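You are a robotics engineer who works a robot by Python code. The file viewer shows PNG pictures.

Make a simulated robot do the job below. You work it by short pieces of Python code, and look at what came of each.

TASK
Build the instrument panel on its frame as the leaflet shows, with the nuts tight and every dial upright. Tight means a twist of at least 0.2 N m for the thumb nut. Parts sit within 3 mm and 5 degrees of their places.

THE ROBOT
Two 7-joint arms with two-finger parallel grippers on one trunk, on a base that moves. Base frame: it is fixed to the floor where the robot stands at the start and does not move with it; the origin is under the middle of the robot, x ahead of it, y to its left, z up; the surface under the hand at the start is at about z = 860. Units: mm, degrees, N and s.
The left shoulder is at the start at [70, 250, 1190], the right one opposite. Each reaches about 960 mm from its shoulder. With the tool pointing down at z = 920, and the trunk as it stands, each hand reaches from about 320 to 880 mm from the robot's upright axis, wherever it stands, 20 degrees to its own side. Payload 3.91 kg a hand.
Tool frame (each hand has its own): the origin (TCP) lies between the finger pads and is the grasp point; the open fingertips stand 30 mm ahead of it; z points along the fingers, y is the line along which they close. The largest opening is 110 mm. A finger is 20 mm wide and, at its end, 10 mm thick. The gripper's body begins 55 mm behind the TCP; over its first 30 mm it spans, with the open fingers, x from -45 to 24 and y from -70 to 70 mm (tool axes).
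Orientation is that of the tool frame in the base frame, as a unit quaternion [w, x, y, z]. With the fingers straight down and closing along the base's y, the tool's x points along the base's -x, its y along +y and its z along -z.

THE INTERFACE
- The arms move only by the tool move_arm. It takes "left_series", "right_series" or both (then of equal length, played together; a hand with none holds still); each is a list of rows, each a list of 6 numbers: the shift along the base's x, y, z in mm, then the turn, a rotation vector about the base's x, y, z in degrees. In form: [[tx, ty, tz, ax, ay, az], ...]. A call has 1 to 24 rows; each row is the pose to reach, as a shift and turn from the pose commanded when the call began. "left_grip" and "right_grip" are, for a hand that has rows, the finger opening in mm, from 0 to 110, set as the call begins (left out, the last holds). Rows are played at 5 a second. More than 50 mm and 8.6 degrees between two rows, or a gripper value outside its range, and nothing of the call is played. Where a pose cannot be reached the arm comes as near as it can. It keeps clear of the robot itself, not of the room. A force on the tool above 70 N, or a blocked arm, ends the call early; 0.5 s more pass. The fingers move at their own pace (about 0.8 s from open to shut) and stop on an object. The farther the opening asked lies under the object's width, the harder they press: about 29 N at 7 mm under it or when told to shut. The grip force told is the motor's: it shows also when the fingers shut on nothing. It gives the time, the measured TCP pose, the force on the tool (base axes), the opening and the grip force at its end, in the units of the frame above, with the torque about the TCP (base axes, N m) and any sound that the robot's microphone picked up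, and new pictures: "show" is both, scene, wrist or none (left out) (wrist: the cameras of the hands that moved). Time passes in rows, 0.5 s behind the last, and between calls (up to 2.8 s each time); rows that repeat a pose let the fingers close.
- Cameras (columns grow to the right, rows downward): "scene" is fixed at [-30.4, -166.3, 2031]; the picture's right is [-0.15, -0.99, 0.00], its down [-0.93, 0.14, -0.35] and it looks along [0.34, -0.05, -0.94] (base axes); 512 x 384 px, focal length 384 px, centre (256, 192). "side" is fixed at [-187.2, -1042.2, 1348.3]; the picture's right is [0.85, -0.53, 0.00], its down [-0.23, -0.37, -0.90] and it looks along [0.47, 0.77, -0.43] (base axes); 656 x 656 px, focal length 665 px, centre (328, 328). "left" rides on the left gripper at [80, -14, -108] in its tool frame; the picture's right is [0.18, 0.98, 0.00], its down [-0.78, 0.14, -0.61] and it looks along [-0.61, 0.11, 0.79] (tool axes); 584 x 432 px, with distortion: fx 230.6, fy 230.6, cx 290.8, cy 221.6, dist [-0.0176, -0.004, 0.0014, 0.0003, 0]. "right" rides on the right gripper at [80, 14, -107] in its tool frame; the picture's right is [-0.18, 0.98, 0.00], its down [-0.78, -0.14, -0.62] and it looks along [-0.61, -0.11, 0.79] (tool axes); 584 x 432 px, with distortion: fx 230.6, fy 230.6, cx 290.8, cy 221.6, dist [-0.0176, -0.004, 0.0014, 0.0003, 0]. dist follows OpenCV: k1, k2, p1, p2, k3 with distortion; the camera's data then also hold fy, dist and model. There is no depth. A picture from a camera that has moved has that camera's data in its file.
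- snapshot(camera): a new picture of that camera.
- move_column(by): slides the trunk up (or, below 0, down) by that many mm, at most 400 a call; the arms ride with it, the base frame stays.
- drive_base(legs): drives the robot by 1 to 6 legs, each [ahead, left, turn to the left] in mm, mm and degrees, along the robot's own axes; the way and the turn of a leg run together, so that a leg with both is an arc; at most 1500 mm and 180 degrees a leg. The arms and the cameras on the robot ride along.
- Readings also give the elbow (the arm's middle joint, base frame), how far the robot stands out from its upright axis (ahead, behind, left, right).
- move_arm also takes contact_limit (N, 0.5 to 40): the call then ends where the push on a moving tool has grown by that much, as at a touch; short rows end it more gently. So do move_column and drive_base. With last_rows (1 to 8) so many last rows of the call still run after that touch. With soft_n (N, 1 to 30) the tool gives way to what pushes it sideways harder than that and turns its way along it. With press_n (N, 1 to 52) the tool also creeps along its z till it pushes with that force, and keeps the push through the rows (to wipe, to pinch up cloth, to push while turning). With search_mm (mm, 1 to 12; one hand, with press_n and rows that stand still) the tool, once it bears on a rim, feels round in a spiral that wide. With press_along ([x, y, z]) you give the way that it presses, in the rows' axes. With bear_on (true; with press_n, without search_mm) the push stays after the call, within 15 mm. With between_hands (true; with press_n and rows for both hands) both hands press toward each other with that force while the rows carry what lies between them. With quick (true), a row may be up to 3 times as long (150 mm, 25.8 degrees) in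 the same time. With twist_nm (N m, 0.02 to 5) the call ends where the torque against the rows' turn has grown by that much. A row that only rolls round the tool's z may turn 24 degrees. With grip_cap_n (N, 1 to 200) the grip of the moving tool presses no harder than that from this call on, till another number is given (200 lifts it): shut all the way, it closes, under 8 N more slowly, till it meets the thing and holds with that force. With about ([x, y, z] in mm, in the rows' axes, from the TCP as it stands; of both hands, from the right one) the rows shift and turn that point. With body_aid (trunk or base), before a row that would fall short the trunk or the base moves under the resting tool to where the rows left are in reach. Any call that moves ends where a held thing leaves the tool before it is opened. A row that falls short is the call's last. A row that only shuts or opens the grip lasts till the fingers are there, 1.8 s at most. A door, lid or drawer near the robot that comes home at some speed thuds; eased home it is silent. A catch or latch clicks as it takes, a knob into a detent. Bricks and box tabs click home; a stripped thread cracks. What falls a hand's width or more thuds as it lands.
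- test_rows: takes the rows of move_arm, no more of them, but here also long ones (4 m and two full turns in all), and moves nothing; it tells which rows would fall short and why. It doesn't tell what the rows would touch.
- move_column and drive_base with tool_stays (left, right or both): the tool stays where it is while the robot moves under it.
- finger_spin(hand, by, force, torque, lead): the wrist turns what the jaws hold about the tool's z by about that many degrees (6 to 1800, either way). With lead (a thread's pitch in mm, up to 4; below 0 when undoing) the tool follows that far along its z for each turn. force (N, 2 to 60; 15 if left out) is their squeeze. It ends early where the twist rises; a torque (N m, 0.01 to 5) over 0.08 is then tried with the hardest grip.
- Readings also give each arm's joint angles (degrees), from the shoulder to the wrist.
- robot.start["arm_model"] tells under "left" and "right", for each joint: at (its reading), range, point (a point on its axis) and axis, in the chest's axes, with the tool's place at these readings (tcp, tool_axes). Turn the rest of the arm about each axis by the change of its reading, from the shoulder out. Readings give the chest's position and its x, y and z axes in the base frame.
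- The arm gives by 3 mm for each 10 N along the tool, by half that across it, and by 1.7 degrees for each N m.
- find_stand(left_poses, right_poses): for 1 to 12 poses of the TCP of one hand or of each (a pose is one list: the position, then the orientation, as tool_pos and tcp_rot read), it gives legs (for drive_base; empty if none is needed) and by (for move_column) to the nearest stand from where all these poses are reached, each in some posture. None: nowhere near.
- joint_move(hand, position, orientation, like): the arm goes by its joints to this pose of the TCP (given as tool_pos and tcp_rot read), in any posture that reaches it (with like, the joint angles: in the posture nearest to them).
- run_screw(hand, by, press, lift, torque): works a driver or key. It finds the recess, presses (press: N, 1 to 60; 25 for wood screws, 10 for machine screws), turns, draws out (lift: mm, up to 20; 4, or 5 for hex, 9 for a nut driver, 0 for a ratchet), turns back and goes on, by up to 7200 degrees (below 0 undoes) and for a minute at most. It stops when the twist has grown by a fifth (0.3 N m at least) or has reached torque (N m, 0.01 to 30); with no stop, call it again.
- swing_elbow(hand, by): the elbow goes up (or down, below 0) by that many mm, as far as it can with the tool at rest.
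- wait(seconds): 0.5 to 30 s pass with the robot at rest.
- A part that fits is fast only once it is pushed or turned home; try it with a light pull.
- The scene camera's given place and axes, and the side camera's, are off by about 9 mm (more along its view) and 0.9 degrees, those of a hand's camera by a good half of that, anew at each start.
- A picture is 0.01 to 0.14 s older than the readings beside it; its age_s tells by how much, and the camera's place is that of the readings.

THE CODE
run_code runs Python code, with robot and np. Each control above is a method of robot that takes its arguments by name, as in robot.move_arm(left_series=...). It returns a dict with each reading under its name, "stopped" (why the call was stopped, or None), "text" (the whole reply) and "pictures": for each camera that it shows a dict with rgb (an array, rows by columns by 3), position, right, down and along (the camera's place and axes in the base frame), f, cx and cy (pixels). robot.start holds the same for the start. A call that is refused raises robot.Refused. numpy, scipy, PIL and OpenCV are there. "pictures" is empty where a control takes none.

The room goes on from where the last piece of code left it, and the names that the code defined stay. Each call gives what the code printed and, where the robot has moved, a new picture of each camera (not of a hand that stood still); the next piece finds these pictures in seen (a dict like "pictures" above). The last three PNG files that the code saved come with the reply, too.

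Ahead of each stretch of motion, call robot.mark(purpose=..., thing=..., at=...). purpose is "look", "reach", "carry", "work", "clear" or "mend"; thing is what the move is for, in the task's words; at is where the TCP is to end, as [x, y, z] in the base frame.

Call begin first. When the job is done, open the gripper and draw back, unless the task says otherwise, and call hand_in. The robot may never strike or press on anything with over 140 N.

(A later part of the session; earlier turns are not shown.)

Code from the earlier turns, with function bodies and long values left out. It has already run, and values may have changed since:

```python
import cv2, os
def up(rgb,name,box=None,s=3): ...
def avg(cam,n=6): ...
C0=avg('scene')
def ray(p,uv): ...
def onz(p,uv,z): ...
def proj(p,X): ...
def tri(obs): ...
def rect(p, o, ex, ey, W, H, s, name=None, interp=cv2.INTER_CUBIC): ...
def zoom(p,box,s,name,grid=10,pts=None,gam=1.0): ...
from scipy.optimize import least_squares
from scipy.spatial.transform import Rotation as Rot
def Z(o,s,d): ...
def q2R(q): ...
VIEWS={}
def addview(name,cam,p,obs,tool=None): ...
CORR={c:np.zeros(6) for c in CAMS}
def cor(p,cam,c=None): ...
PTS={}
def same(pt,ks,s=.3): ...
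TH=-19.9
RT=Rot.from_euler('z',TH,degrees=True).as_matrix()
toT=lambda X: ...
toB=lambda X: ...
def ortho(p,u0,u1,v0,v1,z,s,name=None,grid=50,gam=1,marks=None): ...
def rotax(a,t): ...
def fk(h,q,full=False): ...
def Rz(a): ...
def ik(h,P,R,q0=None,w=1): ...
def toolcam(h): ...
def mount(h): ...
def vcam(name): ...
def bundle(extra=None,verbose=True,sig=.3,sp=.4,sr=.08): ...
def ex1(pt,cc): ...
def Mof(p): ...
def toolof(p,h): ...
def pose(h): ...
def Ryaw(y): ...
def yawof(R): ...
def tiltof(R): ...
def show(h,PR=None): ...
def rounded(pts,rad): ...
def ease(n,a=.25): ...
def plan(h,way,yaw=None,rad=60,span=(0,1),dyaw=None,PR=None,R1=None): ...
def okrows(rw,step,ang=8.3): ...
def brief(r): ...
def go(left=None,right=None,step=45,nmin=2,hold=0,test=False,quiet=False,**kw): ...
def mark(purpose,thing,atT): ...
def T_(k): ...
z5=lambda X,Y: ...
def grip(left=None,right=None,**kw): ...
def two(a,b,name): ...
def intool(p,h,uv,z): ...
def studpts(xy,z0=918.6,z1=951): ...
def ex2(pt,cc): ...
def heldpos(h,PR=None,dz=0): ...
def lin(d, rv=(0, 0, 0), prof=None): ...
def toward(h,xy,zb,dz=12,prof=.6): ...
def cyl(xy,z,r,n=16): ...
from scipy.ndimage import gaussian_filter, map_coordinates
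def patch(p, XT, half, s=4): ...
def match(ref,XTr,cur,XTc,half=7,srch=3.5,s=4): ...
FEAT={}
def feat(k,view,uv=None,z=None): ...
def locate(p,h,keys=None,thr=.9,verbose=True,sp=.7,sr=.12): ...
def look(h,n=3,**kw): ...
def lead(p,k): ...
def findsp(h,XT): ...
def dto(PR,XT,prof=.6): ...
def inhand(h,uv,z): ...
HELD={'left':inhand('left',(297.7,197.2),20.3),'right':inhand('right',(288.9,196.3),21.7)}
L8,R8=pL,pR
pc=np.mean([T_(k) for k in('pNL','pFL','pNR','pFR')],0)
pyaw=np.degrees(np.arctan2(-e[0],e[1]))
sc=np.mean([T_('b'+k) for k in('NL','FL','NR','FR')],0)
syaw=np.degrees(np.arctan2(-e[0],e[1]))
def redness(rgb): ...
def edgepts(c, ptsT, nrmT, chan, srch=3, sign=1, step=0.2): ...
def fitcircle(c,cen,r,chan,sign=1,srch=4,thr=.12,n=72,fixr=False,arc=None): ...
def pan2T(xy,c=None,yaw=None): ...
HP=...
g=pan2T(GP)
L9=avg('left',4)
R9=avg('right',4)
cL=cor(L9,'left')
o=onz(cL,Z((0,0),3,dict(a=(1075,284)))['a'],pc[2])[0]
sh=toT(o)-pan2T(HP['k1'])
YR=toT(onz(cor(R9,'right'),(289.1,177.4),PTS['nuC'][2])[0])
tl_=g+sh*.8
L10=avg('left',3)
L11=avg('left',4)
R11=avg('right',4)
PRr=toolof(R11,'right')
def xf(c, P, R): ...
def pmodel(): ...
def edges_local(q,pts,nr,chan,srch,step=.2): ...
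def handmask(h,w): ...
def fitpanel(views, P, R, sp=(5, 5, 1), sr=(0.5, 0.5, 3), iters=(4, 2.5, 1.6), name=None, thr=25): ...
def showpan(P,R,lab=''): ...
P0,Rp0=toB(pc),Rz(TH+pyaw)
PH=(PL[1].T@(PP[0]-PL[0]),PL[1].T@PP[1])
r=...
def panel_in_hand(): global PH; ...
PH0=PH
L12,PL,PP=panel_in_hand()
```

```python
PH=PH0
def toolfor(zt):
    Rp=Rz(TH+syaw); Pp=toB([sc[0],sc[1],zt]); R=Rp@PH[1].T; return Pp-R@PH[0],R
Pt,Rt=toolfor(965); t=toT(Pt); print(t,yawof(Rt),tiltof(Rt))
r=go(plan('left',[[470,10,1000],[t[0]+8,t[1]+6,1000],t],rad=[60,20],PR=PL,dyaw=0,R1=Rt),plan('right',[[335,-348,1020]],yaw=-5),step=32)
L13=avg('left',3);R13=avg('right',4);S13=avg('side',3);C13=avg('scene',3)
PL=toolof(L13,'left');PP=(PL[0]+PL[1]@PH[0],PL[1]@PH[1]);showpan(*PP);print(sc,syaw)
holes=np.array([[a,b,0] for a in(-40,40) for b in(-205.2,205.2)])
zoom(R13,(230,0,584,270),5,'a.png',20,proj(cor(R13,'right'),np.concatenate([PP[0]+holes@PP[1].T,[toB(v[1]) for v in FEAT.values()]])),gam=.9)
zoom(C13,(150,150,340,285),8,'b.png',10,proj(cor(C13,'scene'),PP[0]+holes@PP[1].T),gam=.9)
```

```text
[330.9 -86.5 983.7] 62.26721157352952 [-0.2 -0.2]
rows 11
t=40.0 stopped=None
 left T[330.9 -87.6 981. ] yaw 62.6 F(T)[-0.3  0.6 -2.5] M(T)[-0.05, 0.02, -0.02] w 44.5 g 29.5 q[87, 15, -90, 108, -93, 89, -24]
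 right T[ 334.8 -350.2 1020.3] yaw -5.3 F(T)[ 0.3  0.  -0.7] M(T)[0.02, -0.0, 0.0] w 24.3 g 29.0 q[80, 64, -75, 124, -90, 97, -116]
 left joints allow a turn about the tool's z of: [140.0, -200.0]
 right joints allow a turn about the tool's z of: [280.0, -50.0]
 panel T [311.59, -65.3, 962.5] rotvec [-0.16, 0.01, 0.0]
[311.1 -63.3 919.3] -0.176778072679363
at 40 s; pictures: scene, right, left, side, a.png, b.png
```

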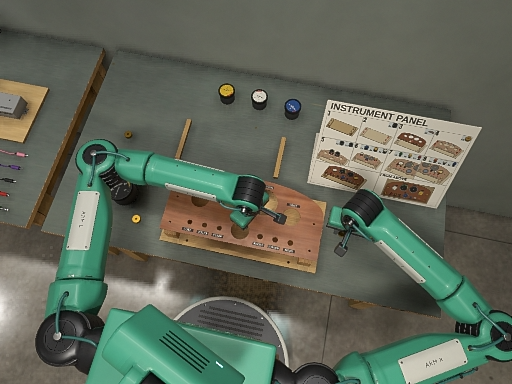

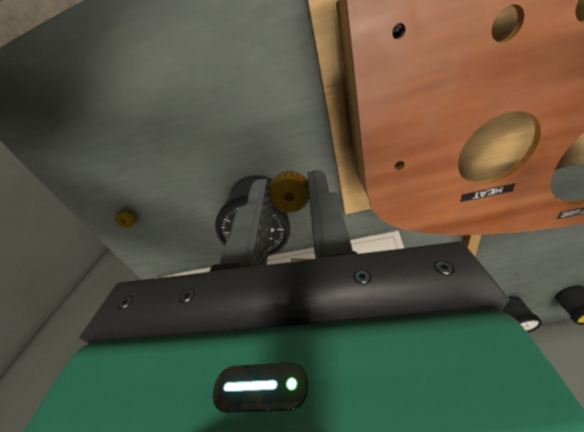

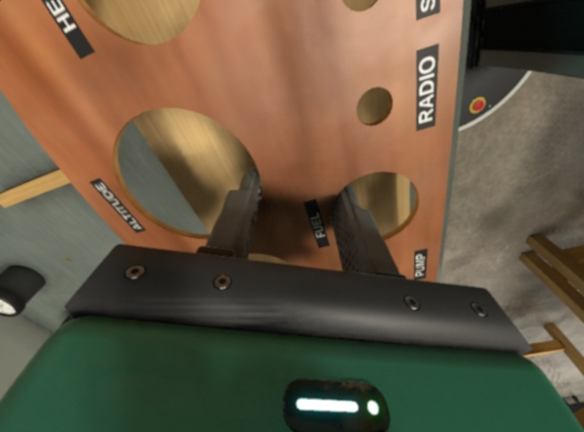

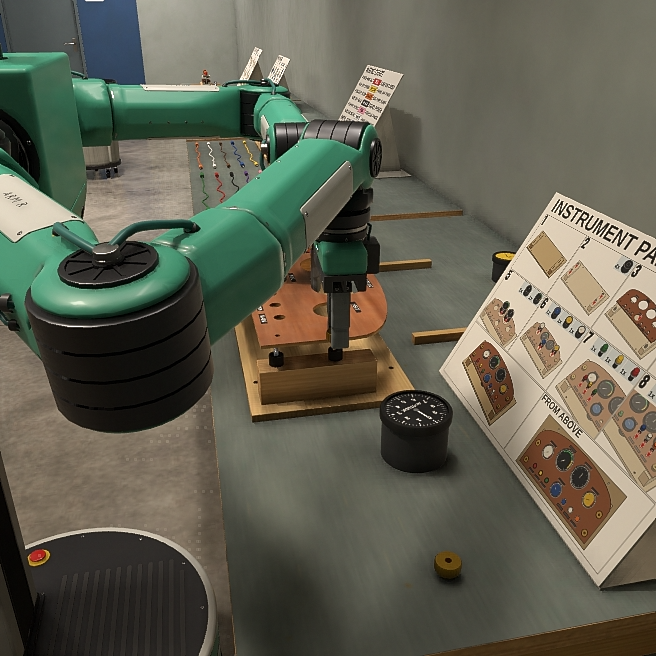

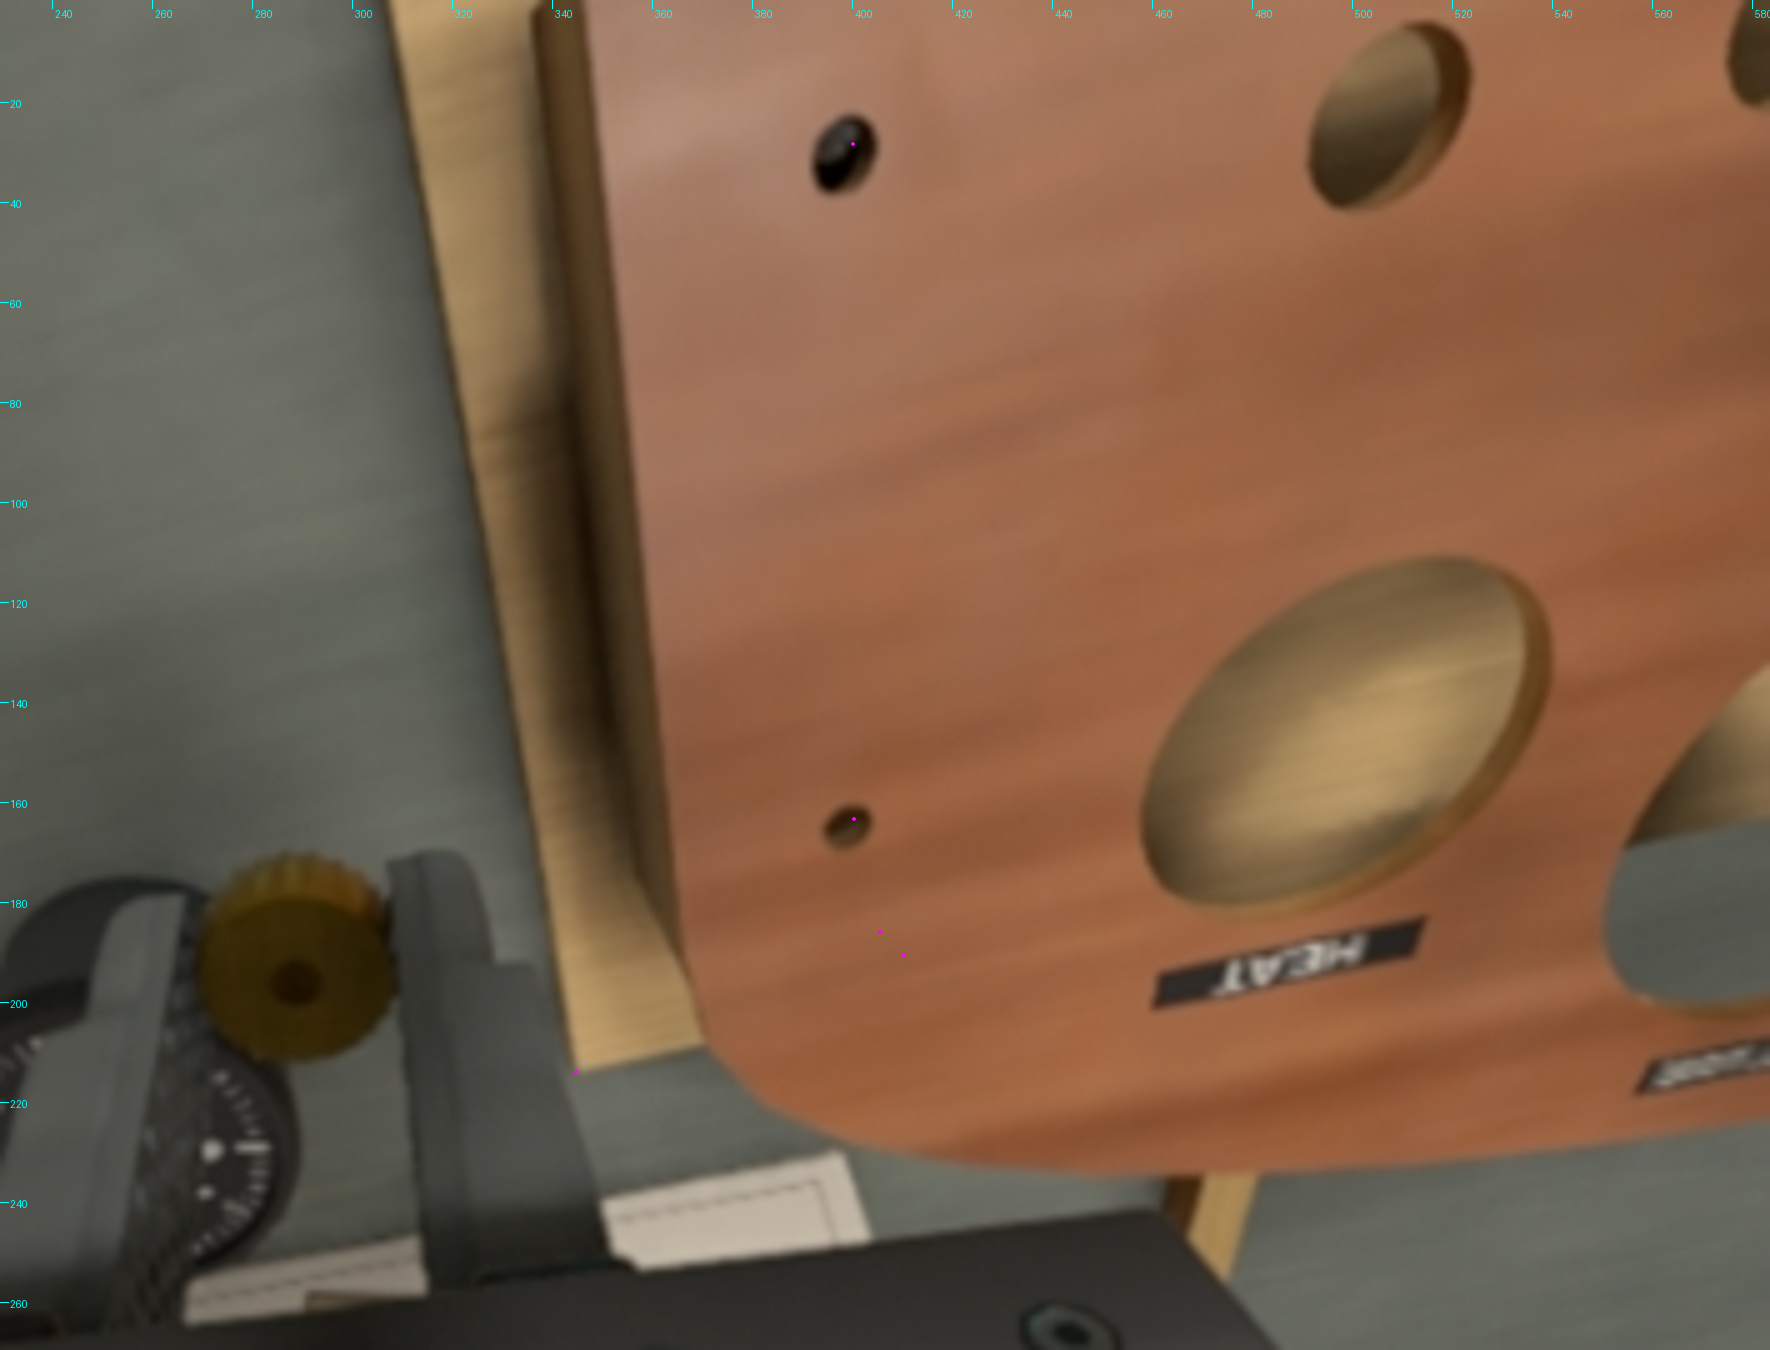

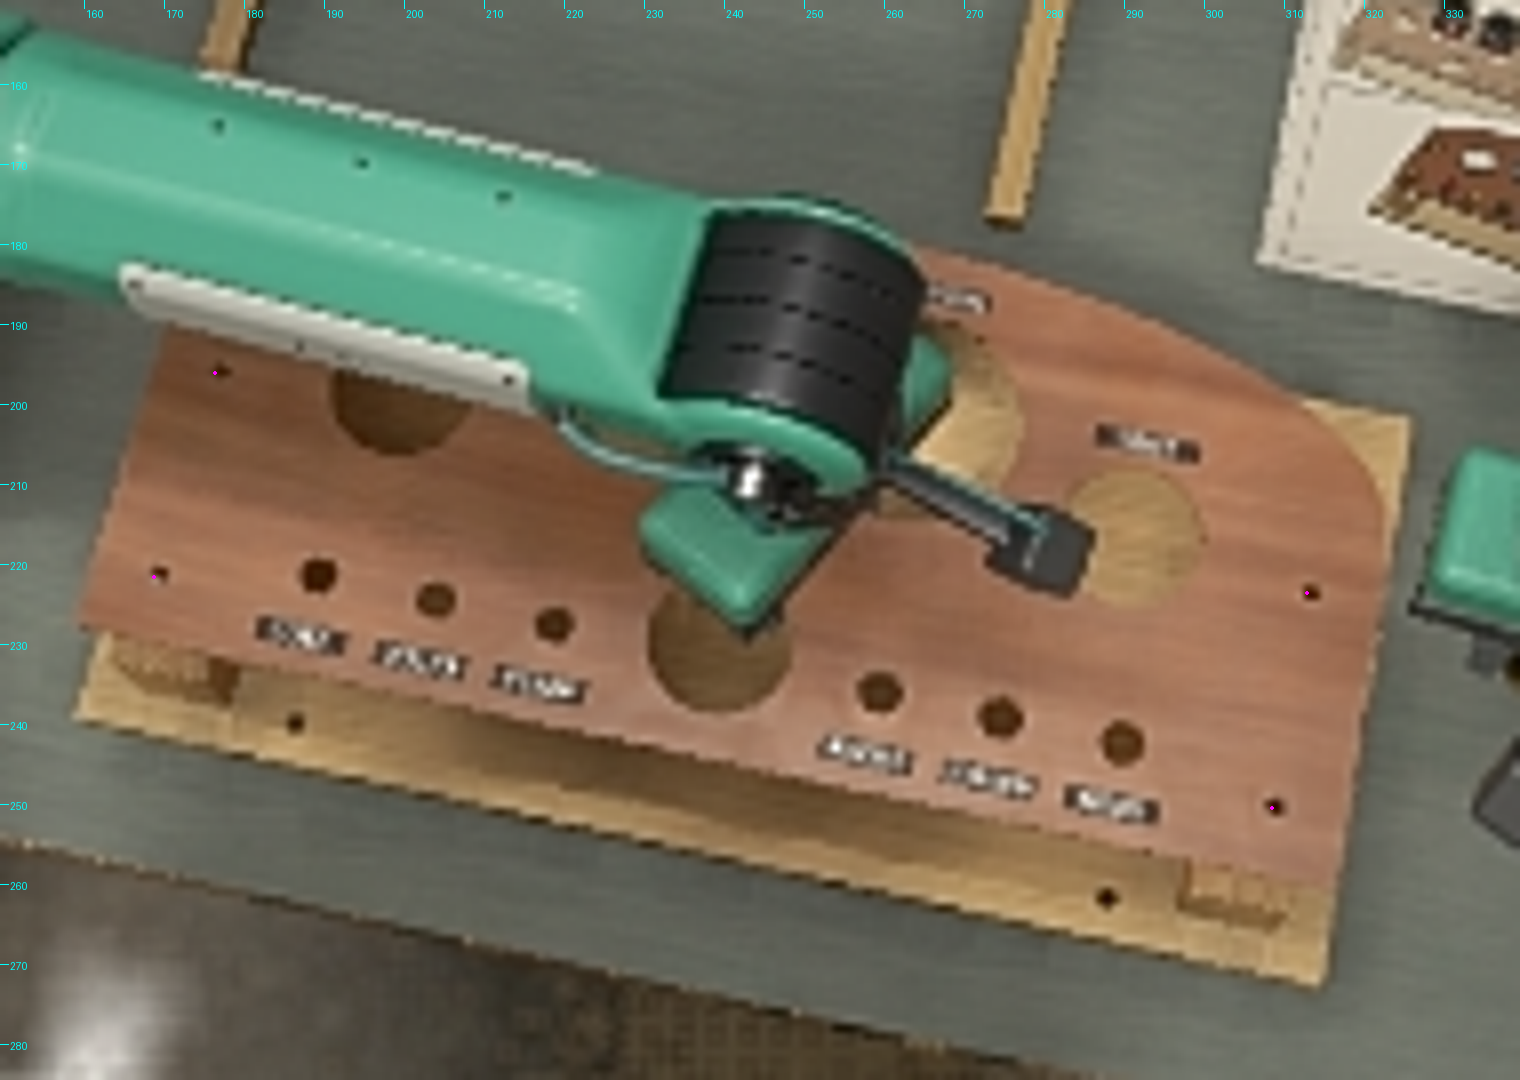

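```python
PHOLE={'pNL':(-40,205.2,3.3),'pFL':(40,205.2,3.3),'pNR':(-40,-205.2,3.3),'pFR':(40,-205.2,3.3)}
for k in('l1','l2','l3','k1','k2','k3'):
    x=Rz(-pyaw)@(T_(k)-pc); print(k,x.round(2).tolist(),end=' '); PHOLE[k]=HP[k]
def blob(q,a,b,r,it=3):
    # centre of a dark hole at (a,b,0) in q's frame; returns pixel and contrast
    c=np.array([a,b],float); pxmm=np.linalg.norm(np.array([a,b,0])-q['position'])/q['f']
    Rr=r+max(1.8,1.6*pxmm); g=np.arange(-Rr-2,Rr+2.01,.25); A,B=np.meshgrid(g,g); rr=np.hypot(A,B)
    ch=q['rgb'][...,0].astype(float)
    for i in range(it):
        uv=proj(q,np.stack([A+c[0],B+c[1],0*A],-1).reshape(-1,3))
        if uv.min()<1 or uv[:,0].max()>ch.shape[1]-2 or uv[:,1].max()>ch.shape[0]-2: return None
        v=map_coordinates(ch,[uv[:,1],uv[:,0]],order=3).reshape(A.shape)
        ring=v[(rr>Rr)&(rr<Rr+2)]; bg=np.median(ring); con=bg-np.percentile(v[rr<r*.8],80)
        w=np.clip((bg-v)/max(con,5)-.25,0,.55)*(rr<Rr)
        if w.sum()==0: return None
        c+=[(w*A).sum()/w.sum(),(w*B).sum()/w.sum()]
    if con<12 or ring.std()>14: return None
    return proj(q,[c[0],c[1],0])[0]
def panelpose(Lp,Rp,Cp,Sp,PP=None,verbose=True,useR=True):
    PL=toolof(Lp,'left'); Pk=(PL[0]+PL[1]@PH[0],PL[1]@PH[1]); PP=PP or Pk
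    cams={'right':cor(Rp,'right'),'scene':cor(Cp,'scene'),'side':cor(Sp,'side')}
    O=[]
    for cn,c in cams.items():
        q=xf(c,*PP)
        for k,(a,b,r) in PHOLE.items():
            if (np.array([a,b,0])-q['position'])@q['along']<50: continue
            uv=blob(q,a,b,r)
            if uv is not None: O.append((cn,k,np.array([a,b,0.]),uv))
    # frame points for the right and scene cameras
    F=[]
    ref,XT=FEAT['cFR']; Y,mx=match(ref,XT,cams['right'],XT)
    if mx>.9: F.append(('right',toB(XT),proj(cams['right'],toB(Y))[0]))
    for k in('fNL','fNR'):
        uv=blob(xf(cams['scene'],toB(T_(k)),RT),0,0,4)
        if uv is not None: F.append(('scene',PTS[k],uv))
    us=np.arange(245,450,8.); ed=np.stack([us,np.interp(us,[T_('cNR')[0],T_('cFR')[0]],[T_('cNR')[1],T_('cFR')[1]]),0*us+868.7],1)
    E,ok,con=edgepts(cams['right'],ed,np.tile([0,1.,0],(len(us),1)),Rp['rgb'][...,0].astype(float),3); ok&=con>40
    Ue=proj(cams['right'],toB(E[ok])); ed=ed[ok]
    def st(x): return Pk[0]+toB(x[:3]),Rot.from_rotvec(np.radians(toB(x[3:6]))).as_matrix()@Pk[1]
    def f(x,rep=False):
        P,R=st(x); cc={'right':cor(Rp,'right',CORR['right']+x[6:12]),'scene':cams['scene'],'side':cams['side']}
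        off={'right':np.zeros(2),'scene':x[12:14],'side':x[14:16]}; r=[]
        for cn,k,X,uv in O:
            e=proj(cc[cn],P+R@X)[0]+off[cn]-uv; r.append(e/{'right':.4,'scene':.15,'side':.3}[cn])
            if rep: print(cn,k,e.round(2).tolist(),end='; ')
        for cn,X,uv in F:
            e=proj(cc[cn],X)[0]+off[cn]-uv; r.append(e/{'right':.3,'scene':.15}[cn])
            if rep: print(cn,'frame',e.round(2).tolist(),end='; ')
        if len(ed):
            e=toT(onz(cc['right'],Ue,868.7))[:,1]-ed[:,1]; r.append(e/1.0)
            if rep: print('edge',e.mean().round(2),len(e))
        r+=[x[:3]/.9,x[3:6]/.2,x[6:9]/.7,x[9:12]/.12,x[12:14]/.15,x[14:16]/.25]
        return np.concatenate(r)
    s=least_squares(f,np.zeros(16),loss='soft_l1',f_scale=1.5)
    if verbose: f(s.x,True); print('fix',s.x.round(2).tolist())
    P,R=st(s.x); showpan(P,R)
    for k in('NL','FL','NR','FR'):
        a,b,_=PHOLE['p'+k]; X=toT(P+R@[a,b,0]); print('  ',k,(X[:2]-T_('b'+k)[:2]).round(2).tolist(),'top z %.1f'%X[2],end='')
    print(); return P,R
print()
PPm=panelpose(L13,R13,C13,S13); PPm=panelpose(L13,R13,C13,S13,PPm)
zoom(S13,(230,250,410,400),8,'a.png',10,proj(cor(S13,'side'),PPm[0]+np.array([[a,b,0] for a,b,_ in PHOLE.values()]+[[-65,-230,0],[-65,-230,-4]])@PPm[1].T),gam=.8)
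```

```text
l1 [-29.19, 147.89, 0.07] l2 [-29.11, 103.89, 0.12] l3 [-28.84, 59.76, 0.03] k1 [-28.79, -59.86, 0.1] k2 [-28.87, -103.87, 0.06] k3 [-28.73, -147.97, 0.01] 
right pNR [0.05, 0.06]; right pFR [-0.1, -0.25]; scene pFL [-0.15, -0.01]; scene pNR [0.02, 0.02]; scene pFR [0.01, -0.04]; scene l1 [0.07, 0.06]; scene l2 [0.04, 0.01]; scene l3 [0.02, 0.03]; scene k1 [-0.01, 0.04]; scene k2 [0.01, -0.05]; scene k3 [-0.06, -0.12]; side pNR [-0.4, -0.02]; side k2 [0.1, 0.05]; side k3 [0.13, -0.13]; right frame [-0.19, 0.18]; edge -0.05 26
fix [1.1, -1.3, -0.01, 0.01, -0.03, -0.07, -0.22, -0.1, 0.12, -0.03, -0.04, 0.01, 0.04, 0.06, 0.06, 0.07]
 panel T [312.69, -66.6, 962.49] rotvec [-0.14, -0.01, -0.07]
   NL [1.19, -3.6] top z 962.0   FL [1.18, -3.41] top z 962.0   NR [1.95, -3.07] top z 963.0   FR [1.95, -2.94] top z 963.0
right pNR [0.06, 0.05]; right pFR [-0.12, -0.25]; scene pNL [-0.16, 0.08]; scene pFL [-0.11, -0.03]; scene pNR [0.02, 0.02]; scene pFR [0.02, -0.04]; scene l1 [0.1, 0.03]; scene l2 [0.06, -0.01]; scene l3 [0.04, 0.01]; scene k1 [-0.0, 0.04]; scene k2 [0.01, -0.05]; scene k3 [-0.05, -0.12]; side pNR [-0.41, -0.03]; side k2 [0.12, 0.07]; side k3 [0.13, -0.12]; right frame [-0.18, 0.18]; edge -0.05 26
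fix [1.18, -1.31, -0.13, -0.02, -0.04, -0.1, -0.23, -0.1, 0.11, -0.03, -0.05, 0.01, 0.05, 0.06, 0.05, 0.05]
 panel T [312.77, -66.61, 962.37] rotvec [-0.18, -0.02, -0.1]
   NL [1.36, -3.58] top z 961.7   FL [1.35, -3.43] top z 961.8   NR [1.94, -3.06] top z 963.0   FR [1.94, -2.96] top z 963.0
at 40 s; pictures: a.png
```

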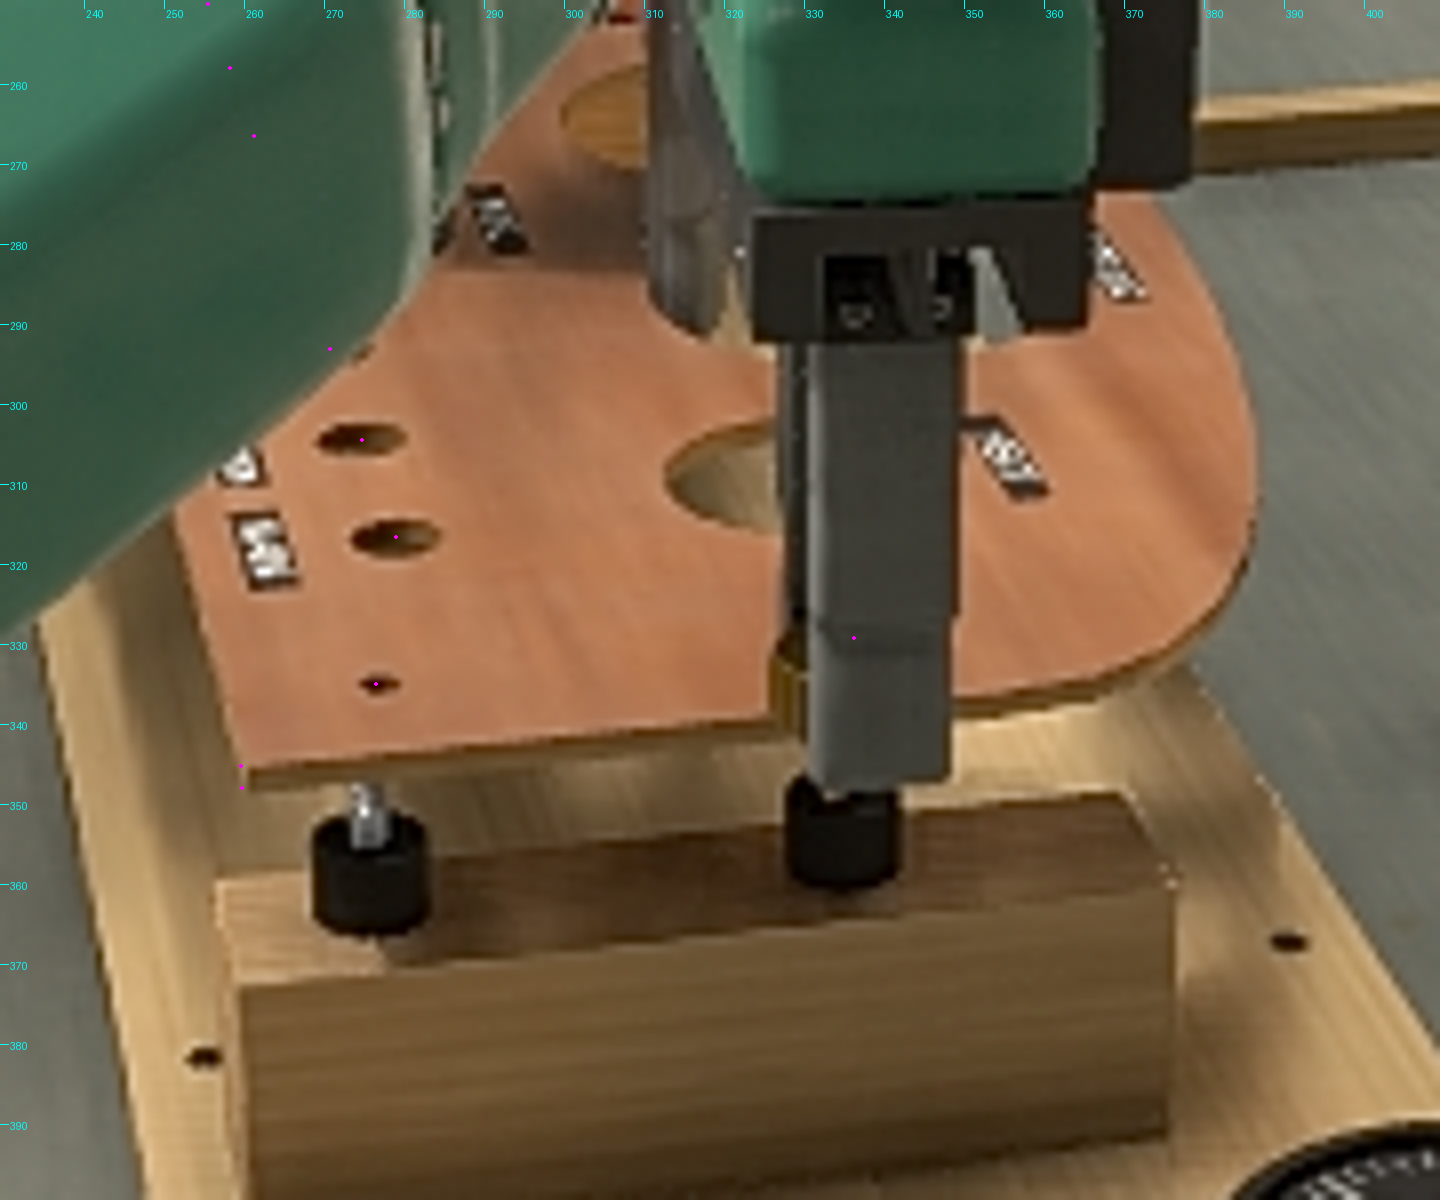

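```python
r=go(lin([-1.65,3.25,-4.5],rv=(.1,0,-.08),prof=.7),nmin=3)
def measure(PP=None):
    A=(avg('left',1),avg('right',3),avg('scene',3),avg('side',3))
    PP=panelpose(*A,PP,verbose=False); return panelpose(*A,PP),A
PPm,A=measure()
```

```text
rows 3
t=40.9 stopped=None
 left T[330.2 -83.9 977.5] yaw 62.4 F(T)[-0.9 -0.4 -1.8] M(T)[-0.05, 0.01, 0.01] w 44.5 g 29.0 q[87, 16, -91, 109, -93, 89, -24]
 right T[ 335.2 -350.1 1020.7] yaw -5.3 F(T)[ 0.2  0.2 -1.1] M(T)[-0.0, 0.01, 0.01] w 24.3 g 28.9 q[80, 64, -75, 124, -90, 97, -116]
 left joints allow a turn about the tool's z of: [140.0, -200.0]
 panel T [311.37, -63.38, 958.5] rotvec [-0.17, 0.01, -0.09]
   NL [-0.06, -0.35] top z 957.9   FL [-0.06, -0.2] top z 957.9   NR [0.55, 0.17] top z 959.1   FR [0.54, 0.28] top z 959.1
right pNR [-0.33, -0.15]; right pFR [0.13, -0.03]; scene pFL [-0.24, 0.03]; scene l1 [0.04, -0.01]; scene l2 [0.04, 0.01]; scene l3 [-0.01, -0.0]; scene k2 [0.01, 0.0]; scene k3 [-0.03, -0.14]; side pNR [-0.29, -0.1]; side k2 [0.16, 0.05]; side k3 [0.12, -0.01]; right frame [-0.23, 0.29]; edge -0.12 26
fix [2.12, -0.53, -0.12, -0.03, 0.03, -0.03, -0.55, -0.24, -0.35, -0.05, 0.01, -0.02, 0.15, 0.1, -0.01, 0.04]
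 panel T [311.5, -63.09, 958.32] rotvec [-0.16, 0.08, -0.1]
   NL [0.09, -0.06] top z 957.8   FL [0.09, 0.08] top z 957.7   NR [0.66, 0.46] top z 959.0   FR [0.66, 0.56] top z 958.9
at 41 s; pictures: scene, left, side
```

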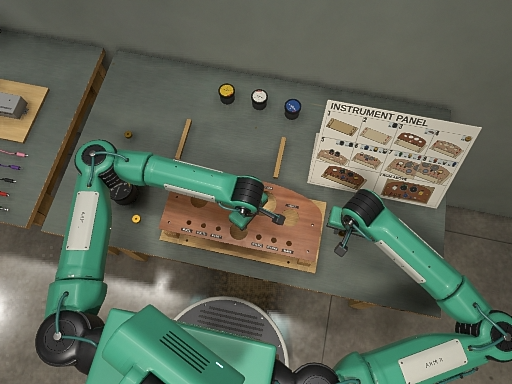

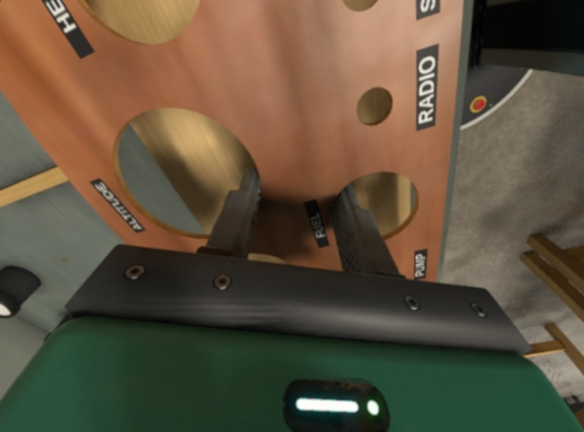

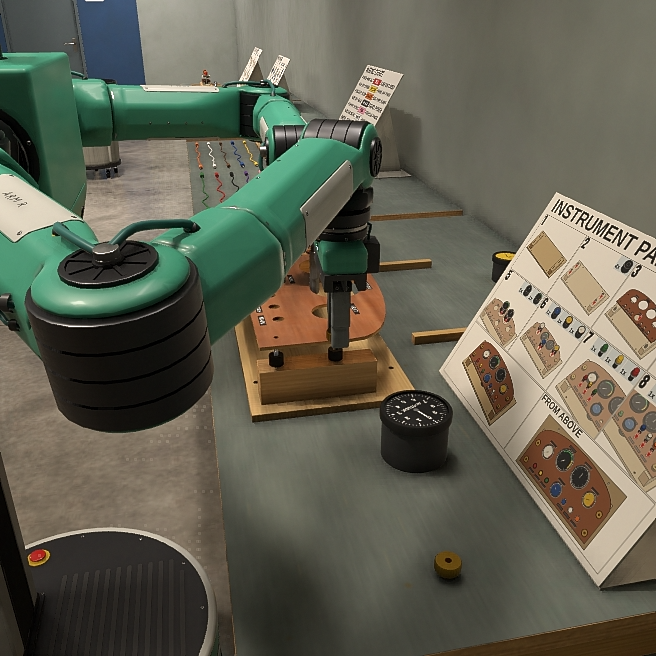

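```python
r=go(lin([-.35,-.25,-22],rv=(.05,0,-.04),prof=.1),step=2.5,contact_limit=4)
PPm,A=measure()
zoom(A[1],(330,0,584,240),5,'a.png',20,gam=.9)
zoom(A[2],(150,150,340,285),8,'b.png',10,gam=.9)
```

```text
rows 11
t=43.8 stopped=stopped in row 11 (left hand): the force on the tool changed by as much as was asked; the commanded pose now lies on the row's line, as far along as the tool got
 left T[328.8 -83.8 957.7] yaw 62.2 F(T)[0.  0.8 0.4] M(T)[-0.15, 0.01, -0.02] w 44.5 g 27.7 q[86, 16, -92, 108, -95, 88, -25]
 right T[ 335.  -350.  1020.5] yaw -5.3 F(T)[ 0.9 -0.3 -0.5] M(T)[-0.01, 0.03, -0.02] w 24.3 g 29.3 q[80, 64, -75, 124, -90, 97, -116]
 left joints allow a turn about the tool's z of: [140.0, -200.0]
 stopped in row 11 (left hand): the force on the tool changed by as much as was asked; the commanded pose now lies on the row's line, as far along as the tool got
 panel T [311.23, -63.12, 939.19] rotvec [-0.0, 0.06, -0.2]
   NL [0.2, -0.02] top z 939.2   FL [0.19, -0.02] top z 939.2   NR [0.02, 0.51] top z 939.2   FR [0.02, 0.46] top z 939.2
right pFR [-0.12, -1.18]; scene pFL [-0.2, 1.39]; scene l1 [-0.0, -0.09]; scene l2 [-0.0, -0.1]; scene l3 [0.1, -0.04]; scene k1 [0.03, 0.04]; scene k2 [0.0, -0.07]; scene k3 [0.01, -0.11]; side k1 [-0.01, 0.0]; side k2 [0.26, -0.05]; side k3 [0.0, -0.1]; right frame [-0.18, 0.74]; edge -0.06 26
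fix [0.32, -0.92, 0.3, -0.1, -0.12, -0.1, -0.45, -0.74, -0.43, -0.02, -0.03, -0.03, 0.02, 0.14, -0.16, 0.11]
 panel T [311.29, -63.09, 939.2] rotvec [0.03, 0.09, -0.26]
   NL [0.48, 0.05] top z 939.4   FL [0.47, -0.04] top z 939.3   NR [-0.15, 0.58] top z 939.1   FR [-0.15, 0.44] top z 939.0
at 44 s; pictures: scene, left, side, a.png, b.png
```

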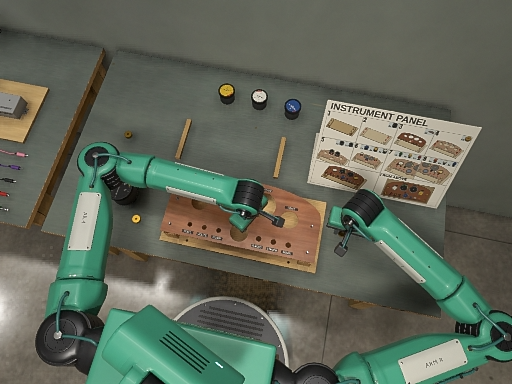

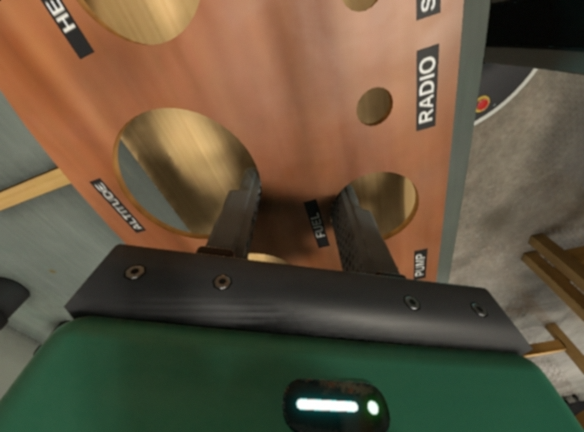

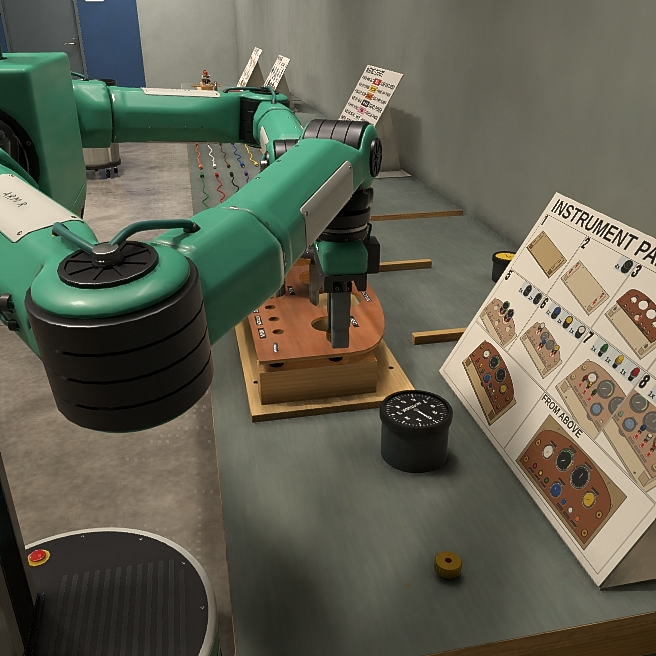

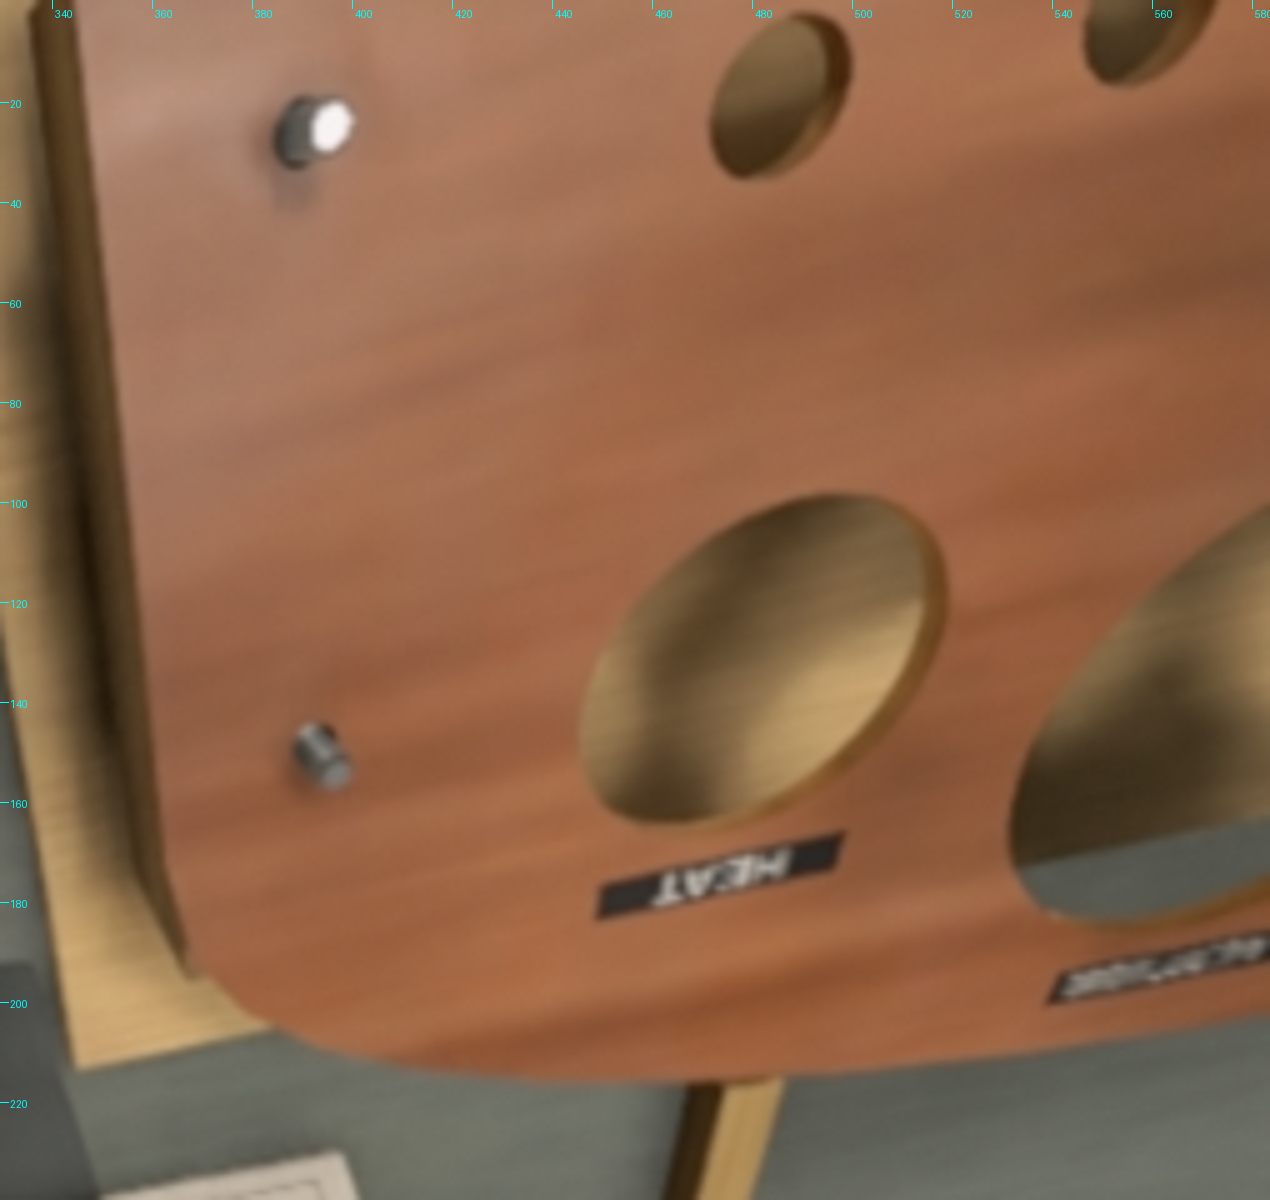

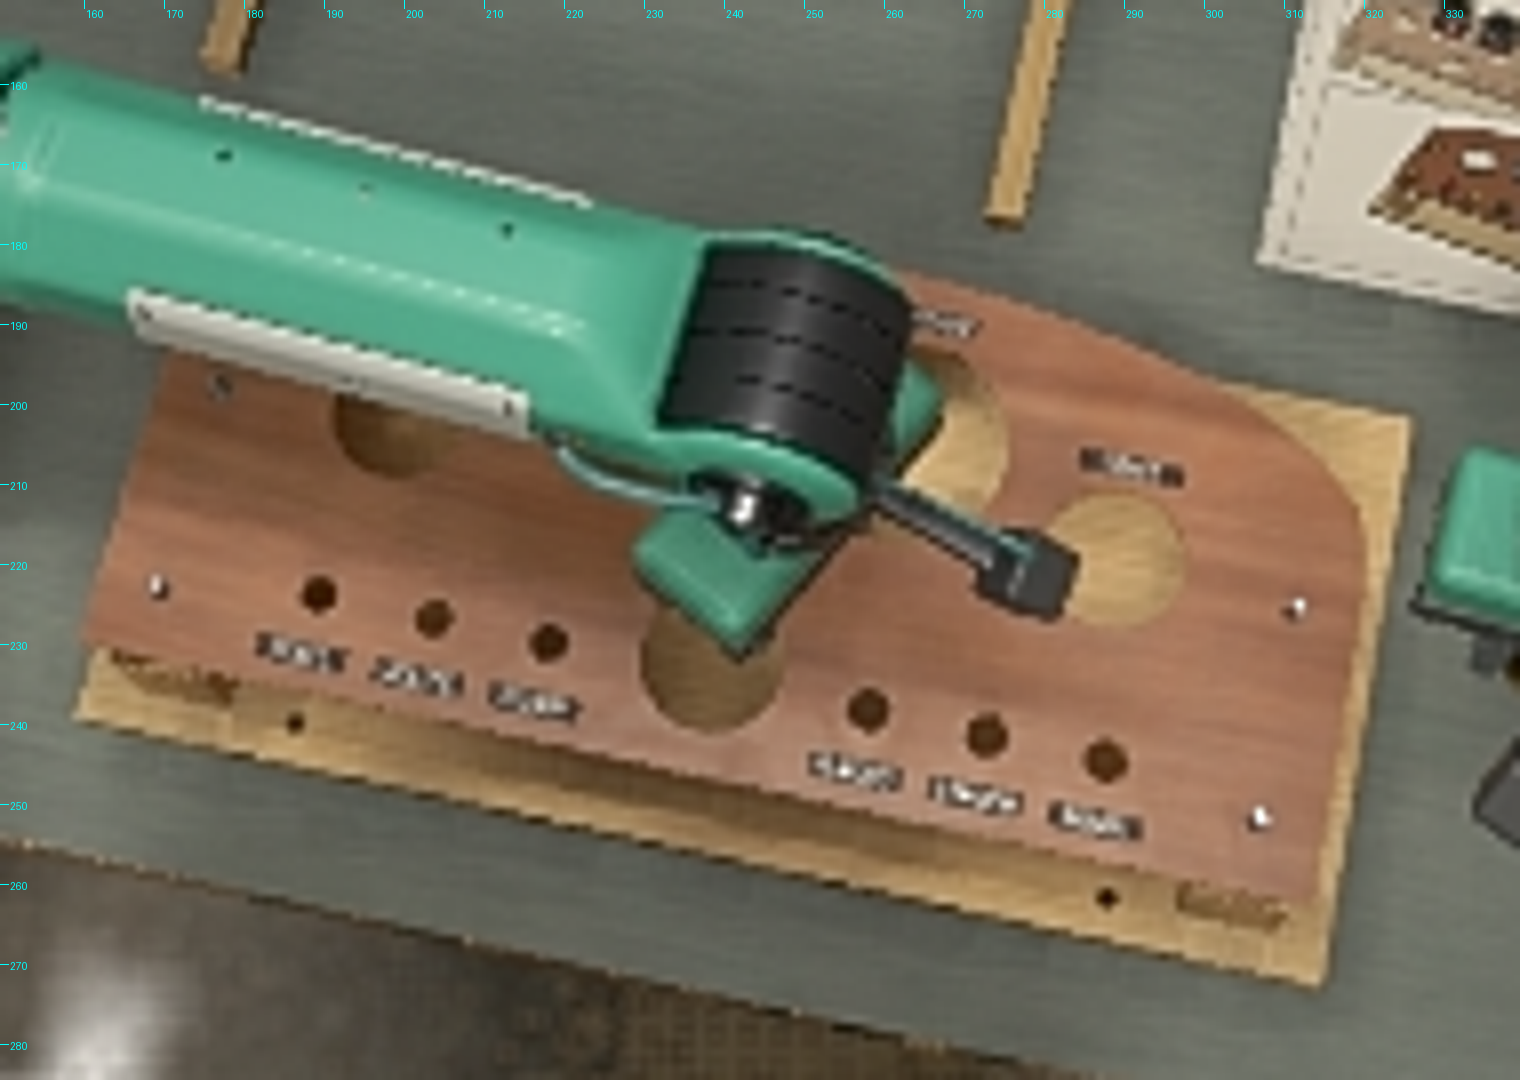

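```python
nA=toT(onz(cor(C0,'scene'),VIEWS['C0']['obs']['nuA'],873.5)[0]); print(nA, toT(onz(cor(L8,'left'),(430,221),873.5)[0]))
sr=T_('bNR')
PL=pose('left'); t=toT(PL[0])
mark('reach','thumb nuts',[nA[0],nA[1],893])
r=go(lead(plan('left',[[t[0],t[1],1025],[nA[0]+3,nA[1]-12,1020],[nA[0],nA[1],920]],yaw=45,rad=[35,60],PR=PL),3),
     plan('right',[[sr[0]+3,sr[1]-6,1015],[sr[0],sr[1],997]],yaw=-30,rad=20),nmin=6,left_grip=54)
pL=avg('left',3);PL=toolof(pL,'left');show('left',PL)
pR,PRr=look('right');show('right',PRr)
PANZ=938.7
PF=(toB([311.2,-63.2,PANZ]),Rz(TH-.19))
PP=fitpanel([(cor(pR,'right'),handmask('right',24.3))],*PF,sp=(1,1,1.5),sr=(.15,.15,.15)); showpan(*PP)
print(heldpos('right',PRr,15)-sr)
two(zoom(pL,(240,120,345,230),8,None,10,proj(cor(pL,'left'),toB(nA)),gam=.7),zoom(pR,(240,120,345,230),8,None,10,proj(cor(pR,'right'),cyl(sr,PANZ,3)),gam=.8),'a.png')
```

```text
[280.4 271.4 873.5] [280.5 269.3 873.5]
rows 17
t=48.2 stopped=None
 left T[279.3 272.5 919.6] yaw 45.2 F(T)[-0.  -0.2  1.2] M(T)[0.0, 0.0, 0.03] w 53.9 g 0.0 q[75, 73, -90, 131, -103, 82, -76]
 right T[ 270.5 -269.1  996.2] yaw -30.2 F(T)[-0.2 -0.8 -0.5] M(T)[0.0, 0.0, -0.01] w 24.3 g 29.0 q[76, 56, -78, 135, -95, 96, -73]
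 left joints allow a turn about the tool's z of: [90.0, -250.0]
 right joints allow a turn about the tool's z of: [240.0, -100.0]
left T [279.76, 271.49, 920.06] yaw 45.03 tilt [-0.03, 0.24]
right located [-0.28, 0.84, 0.75, -0.13, 0.01, -0.08] {'fNR': [-0.2, -0.0], 'cNR': [0.2, 0.1]}
right T [270.05, -269.09, 997.48] yaw -30.03 tilt [0.08, -0.18]
panel fit [-1.11, 0.37, 1.23, 0.03, -0.05, 0.08] n [46] med px 0.18 bias [-0.62]
 panel T [310.1, -62.82, 939.93] rotvec [0.03, -0.05, -0.11]
[-0.8 -0.8 43.3]
at 48 s; pictures: scene, right, left, side, a.png
```

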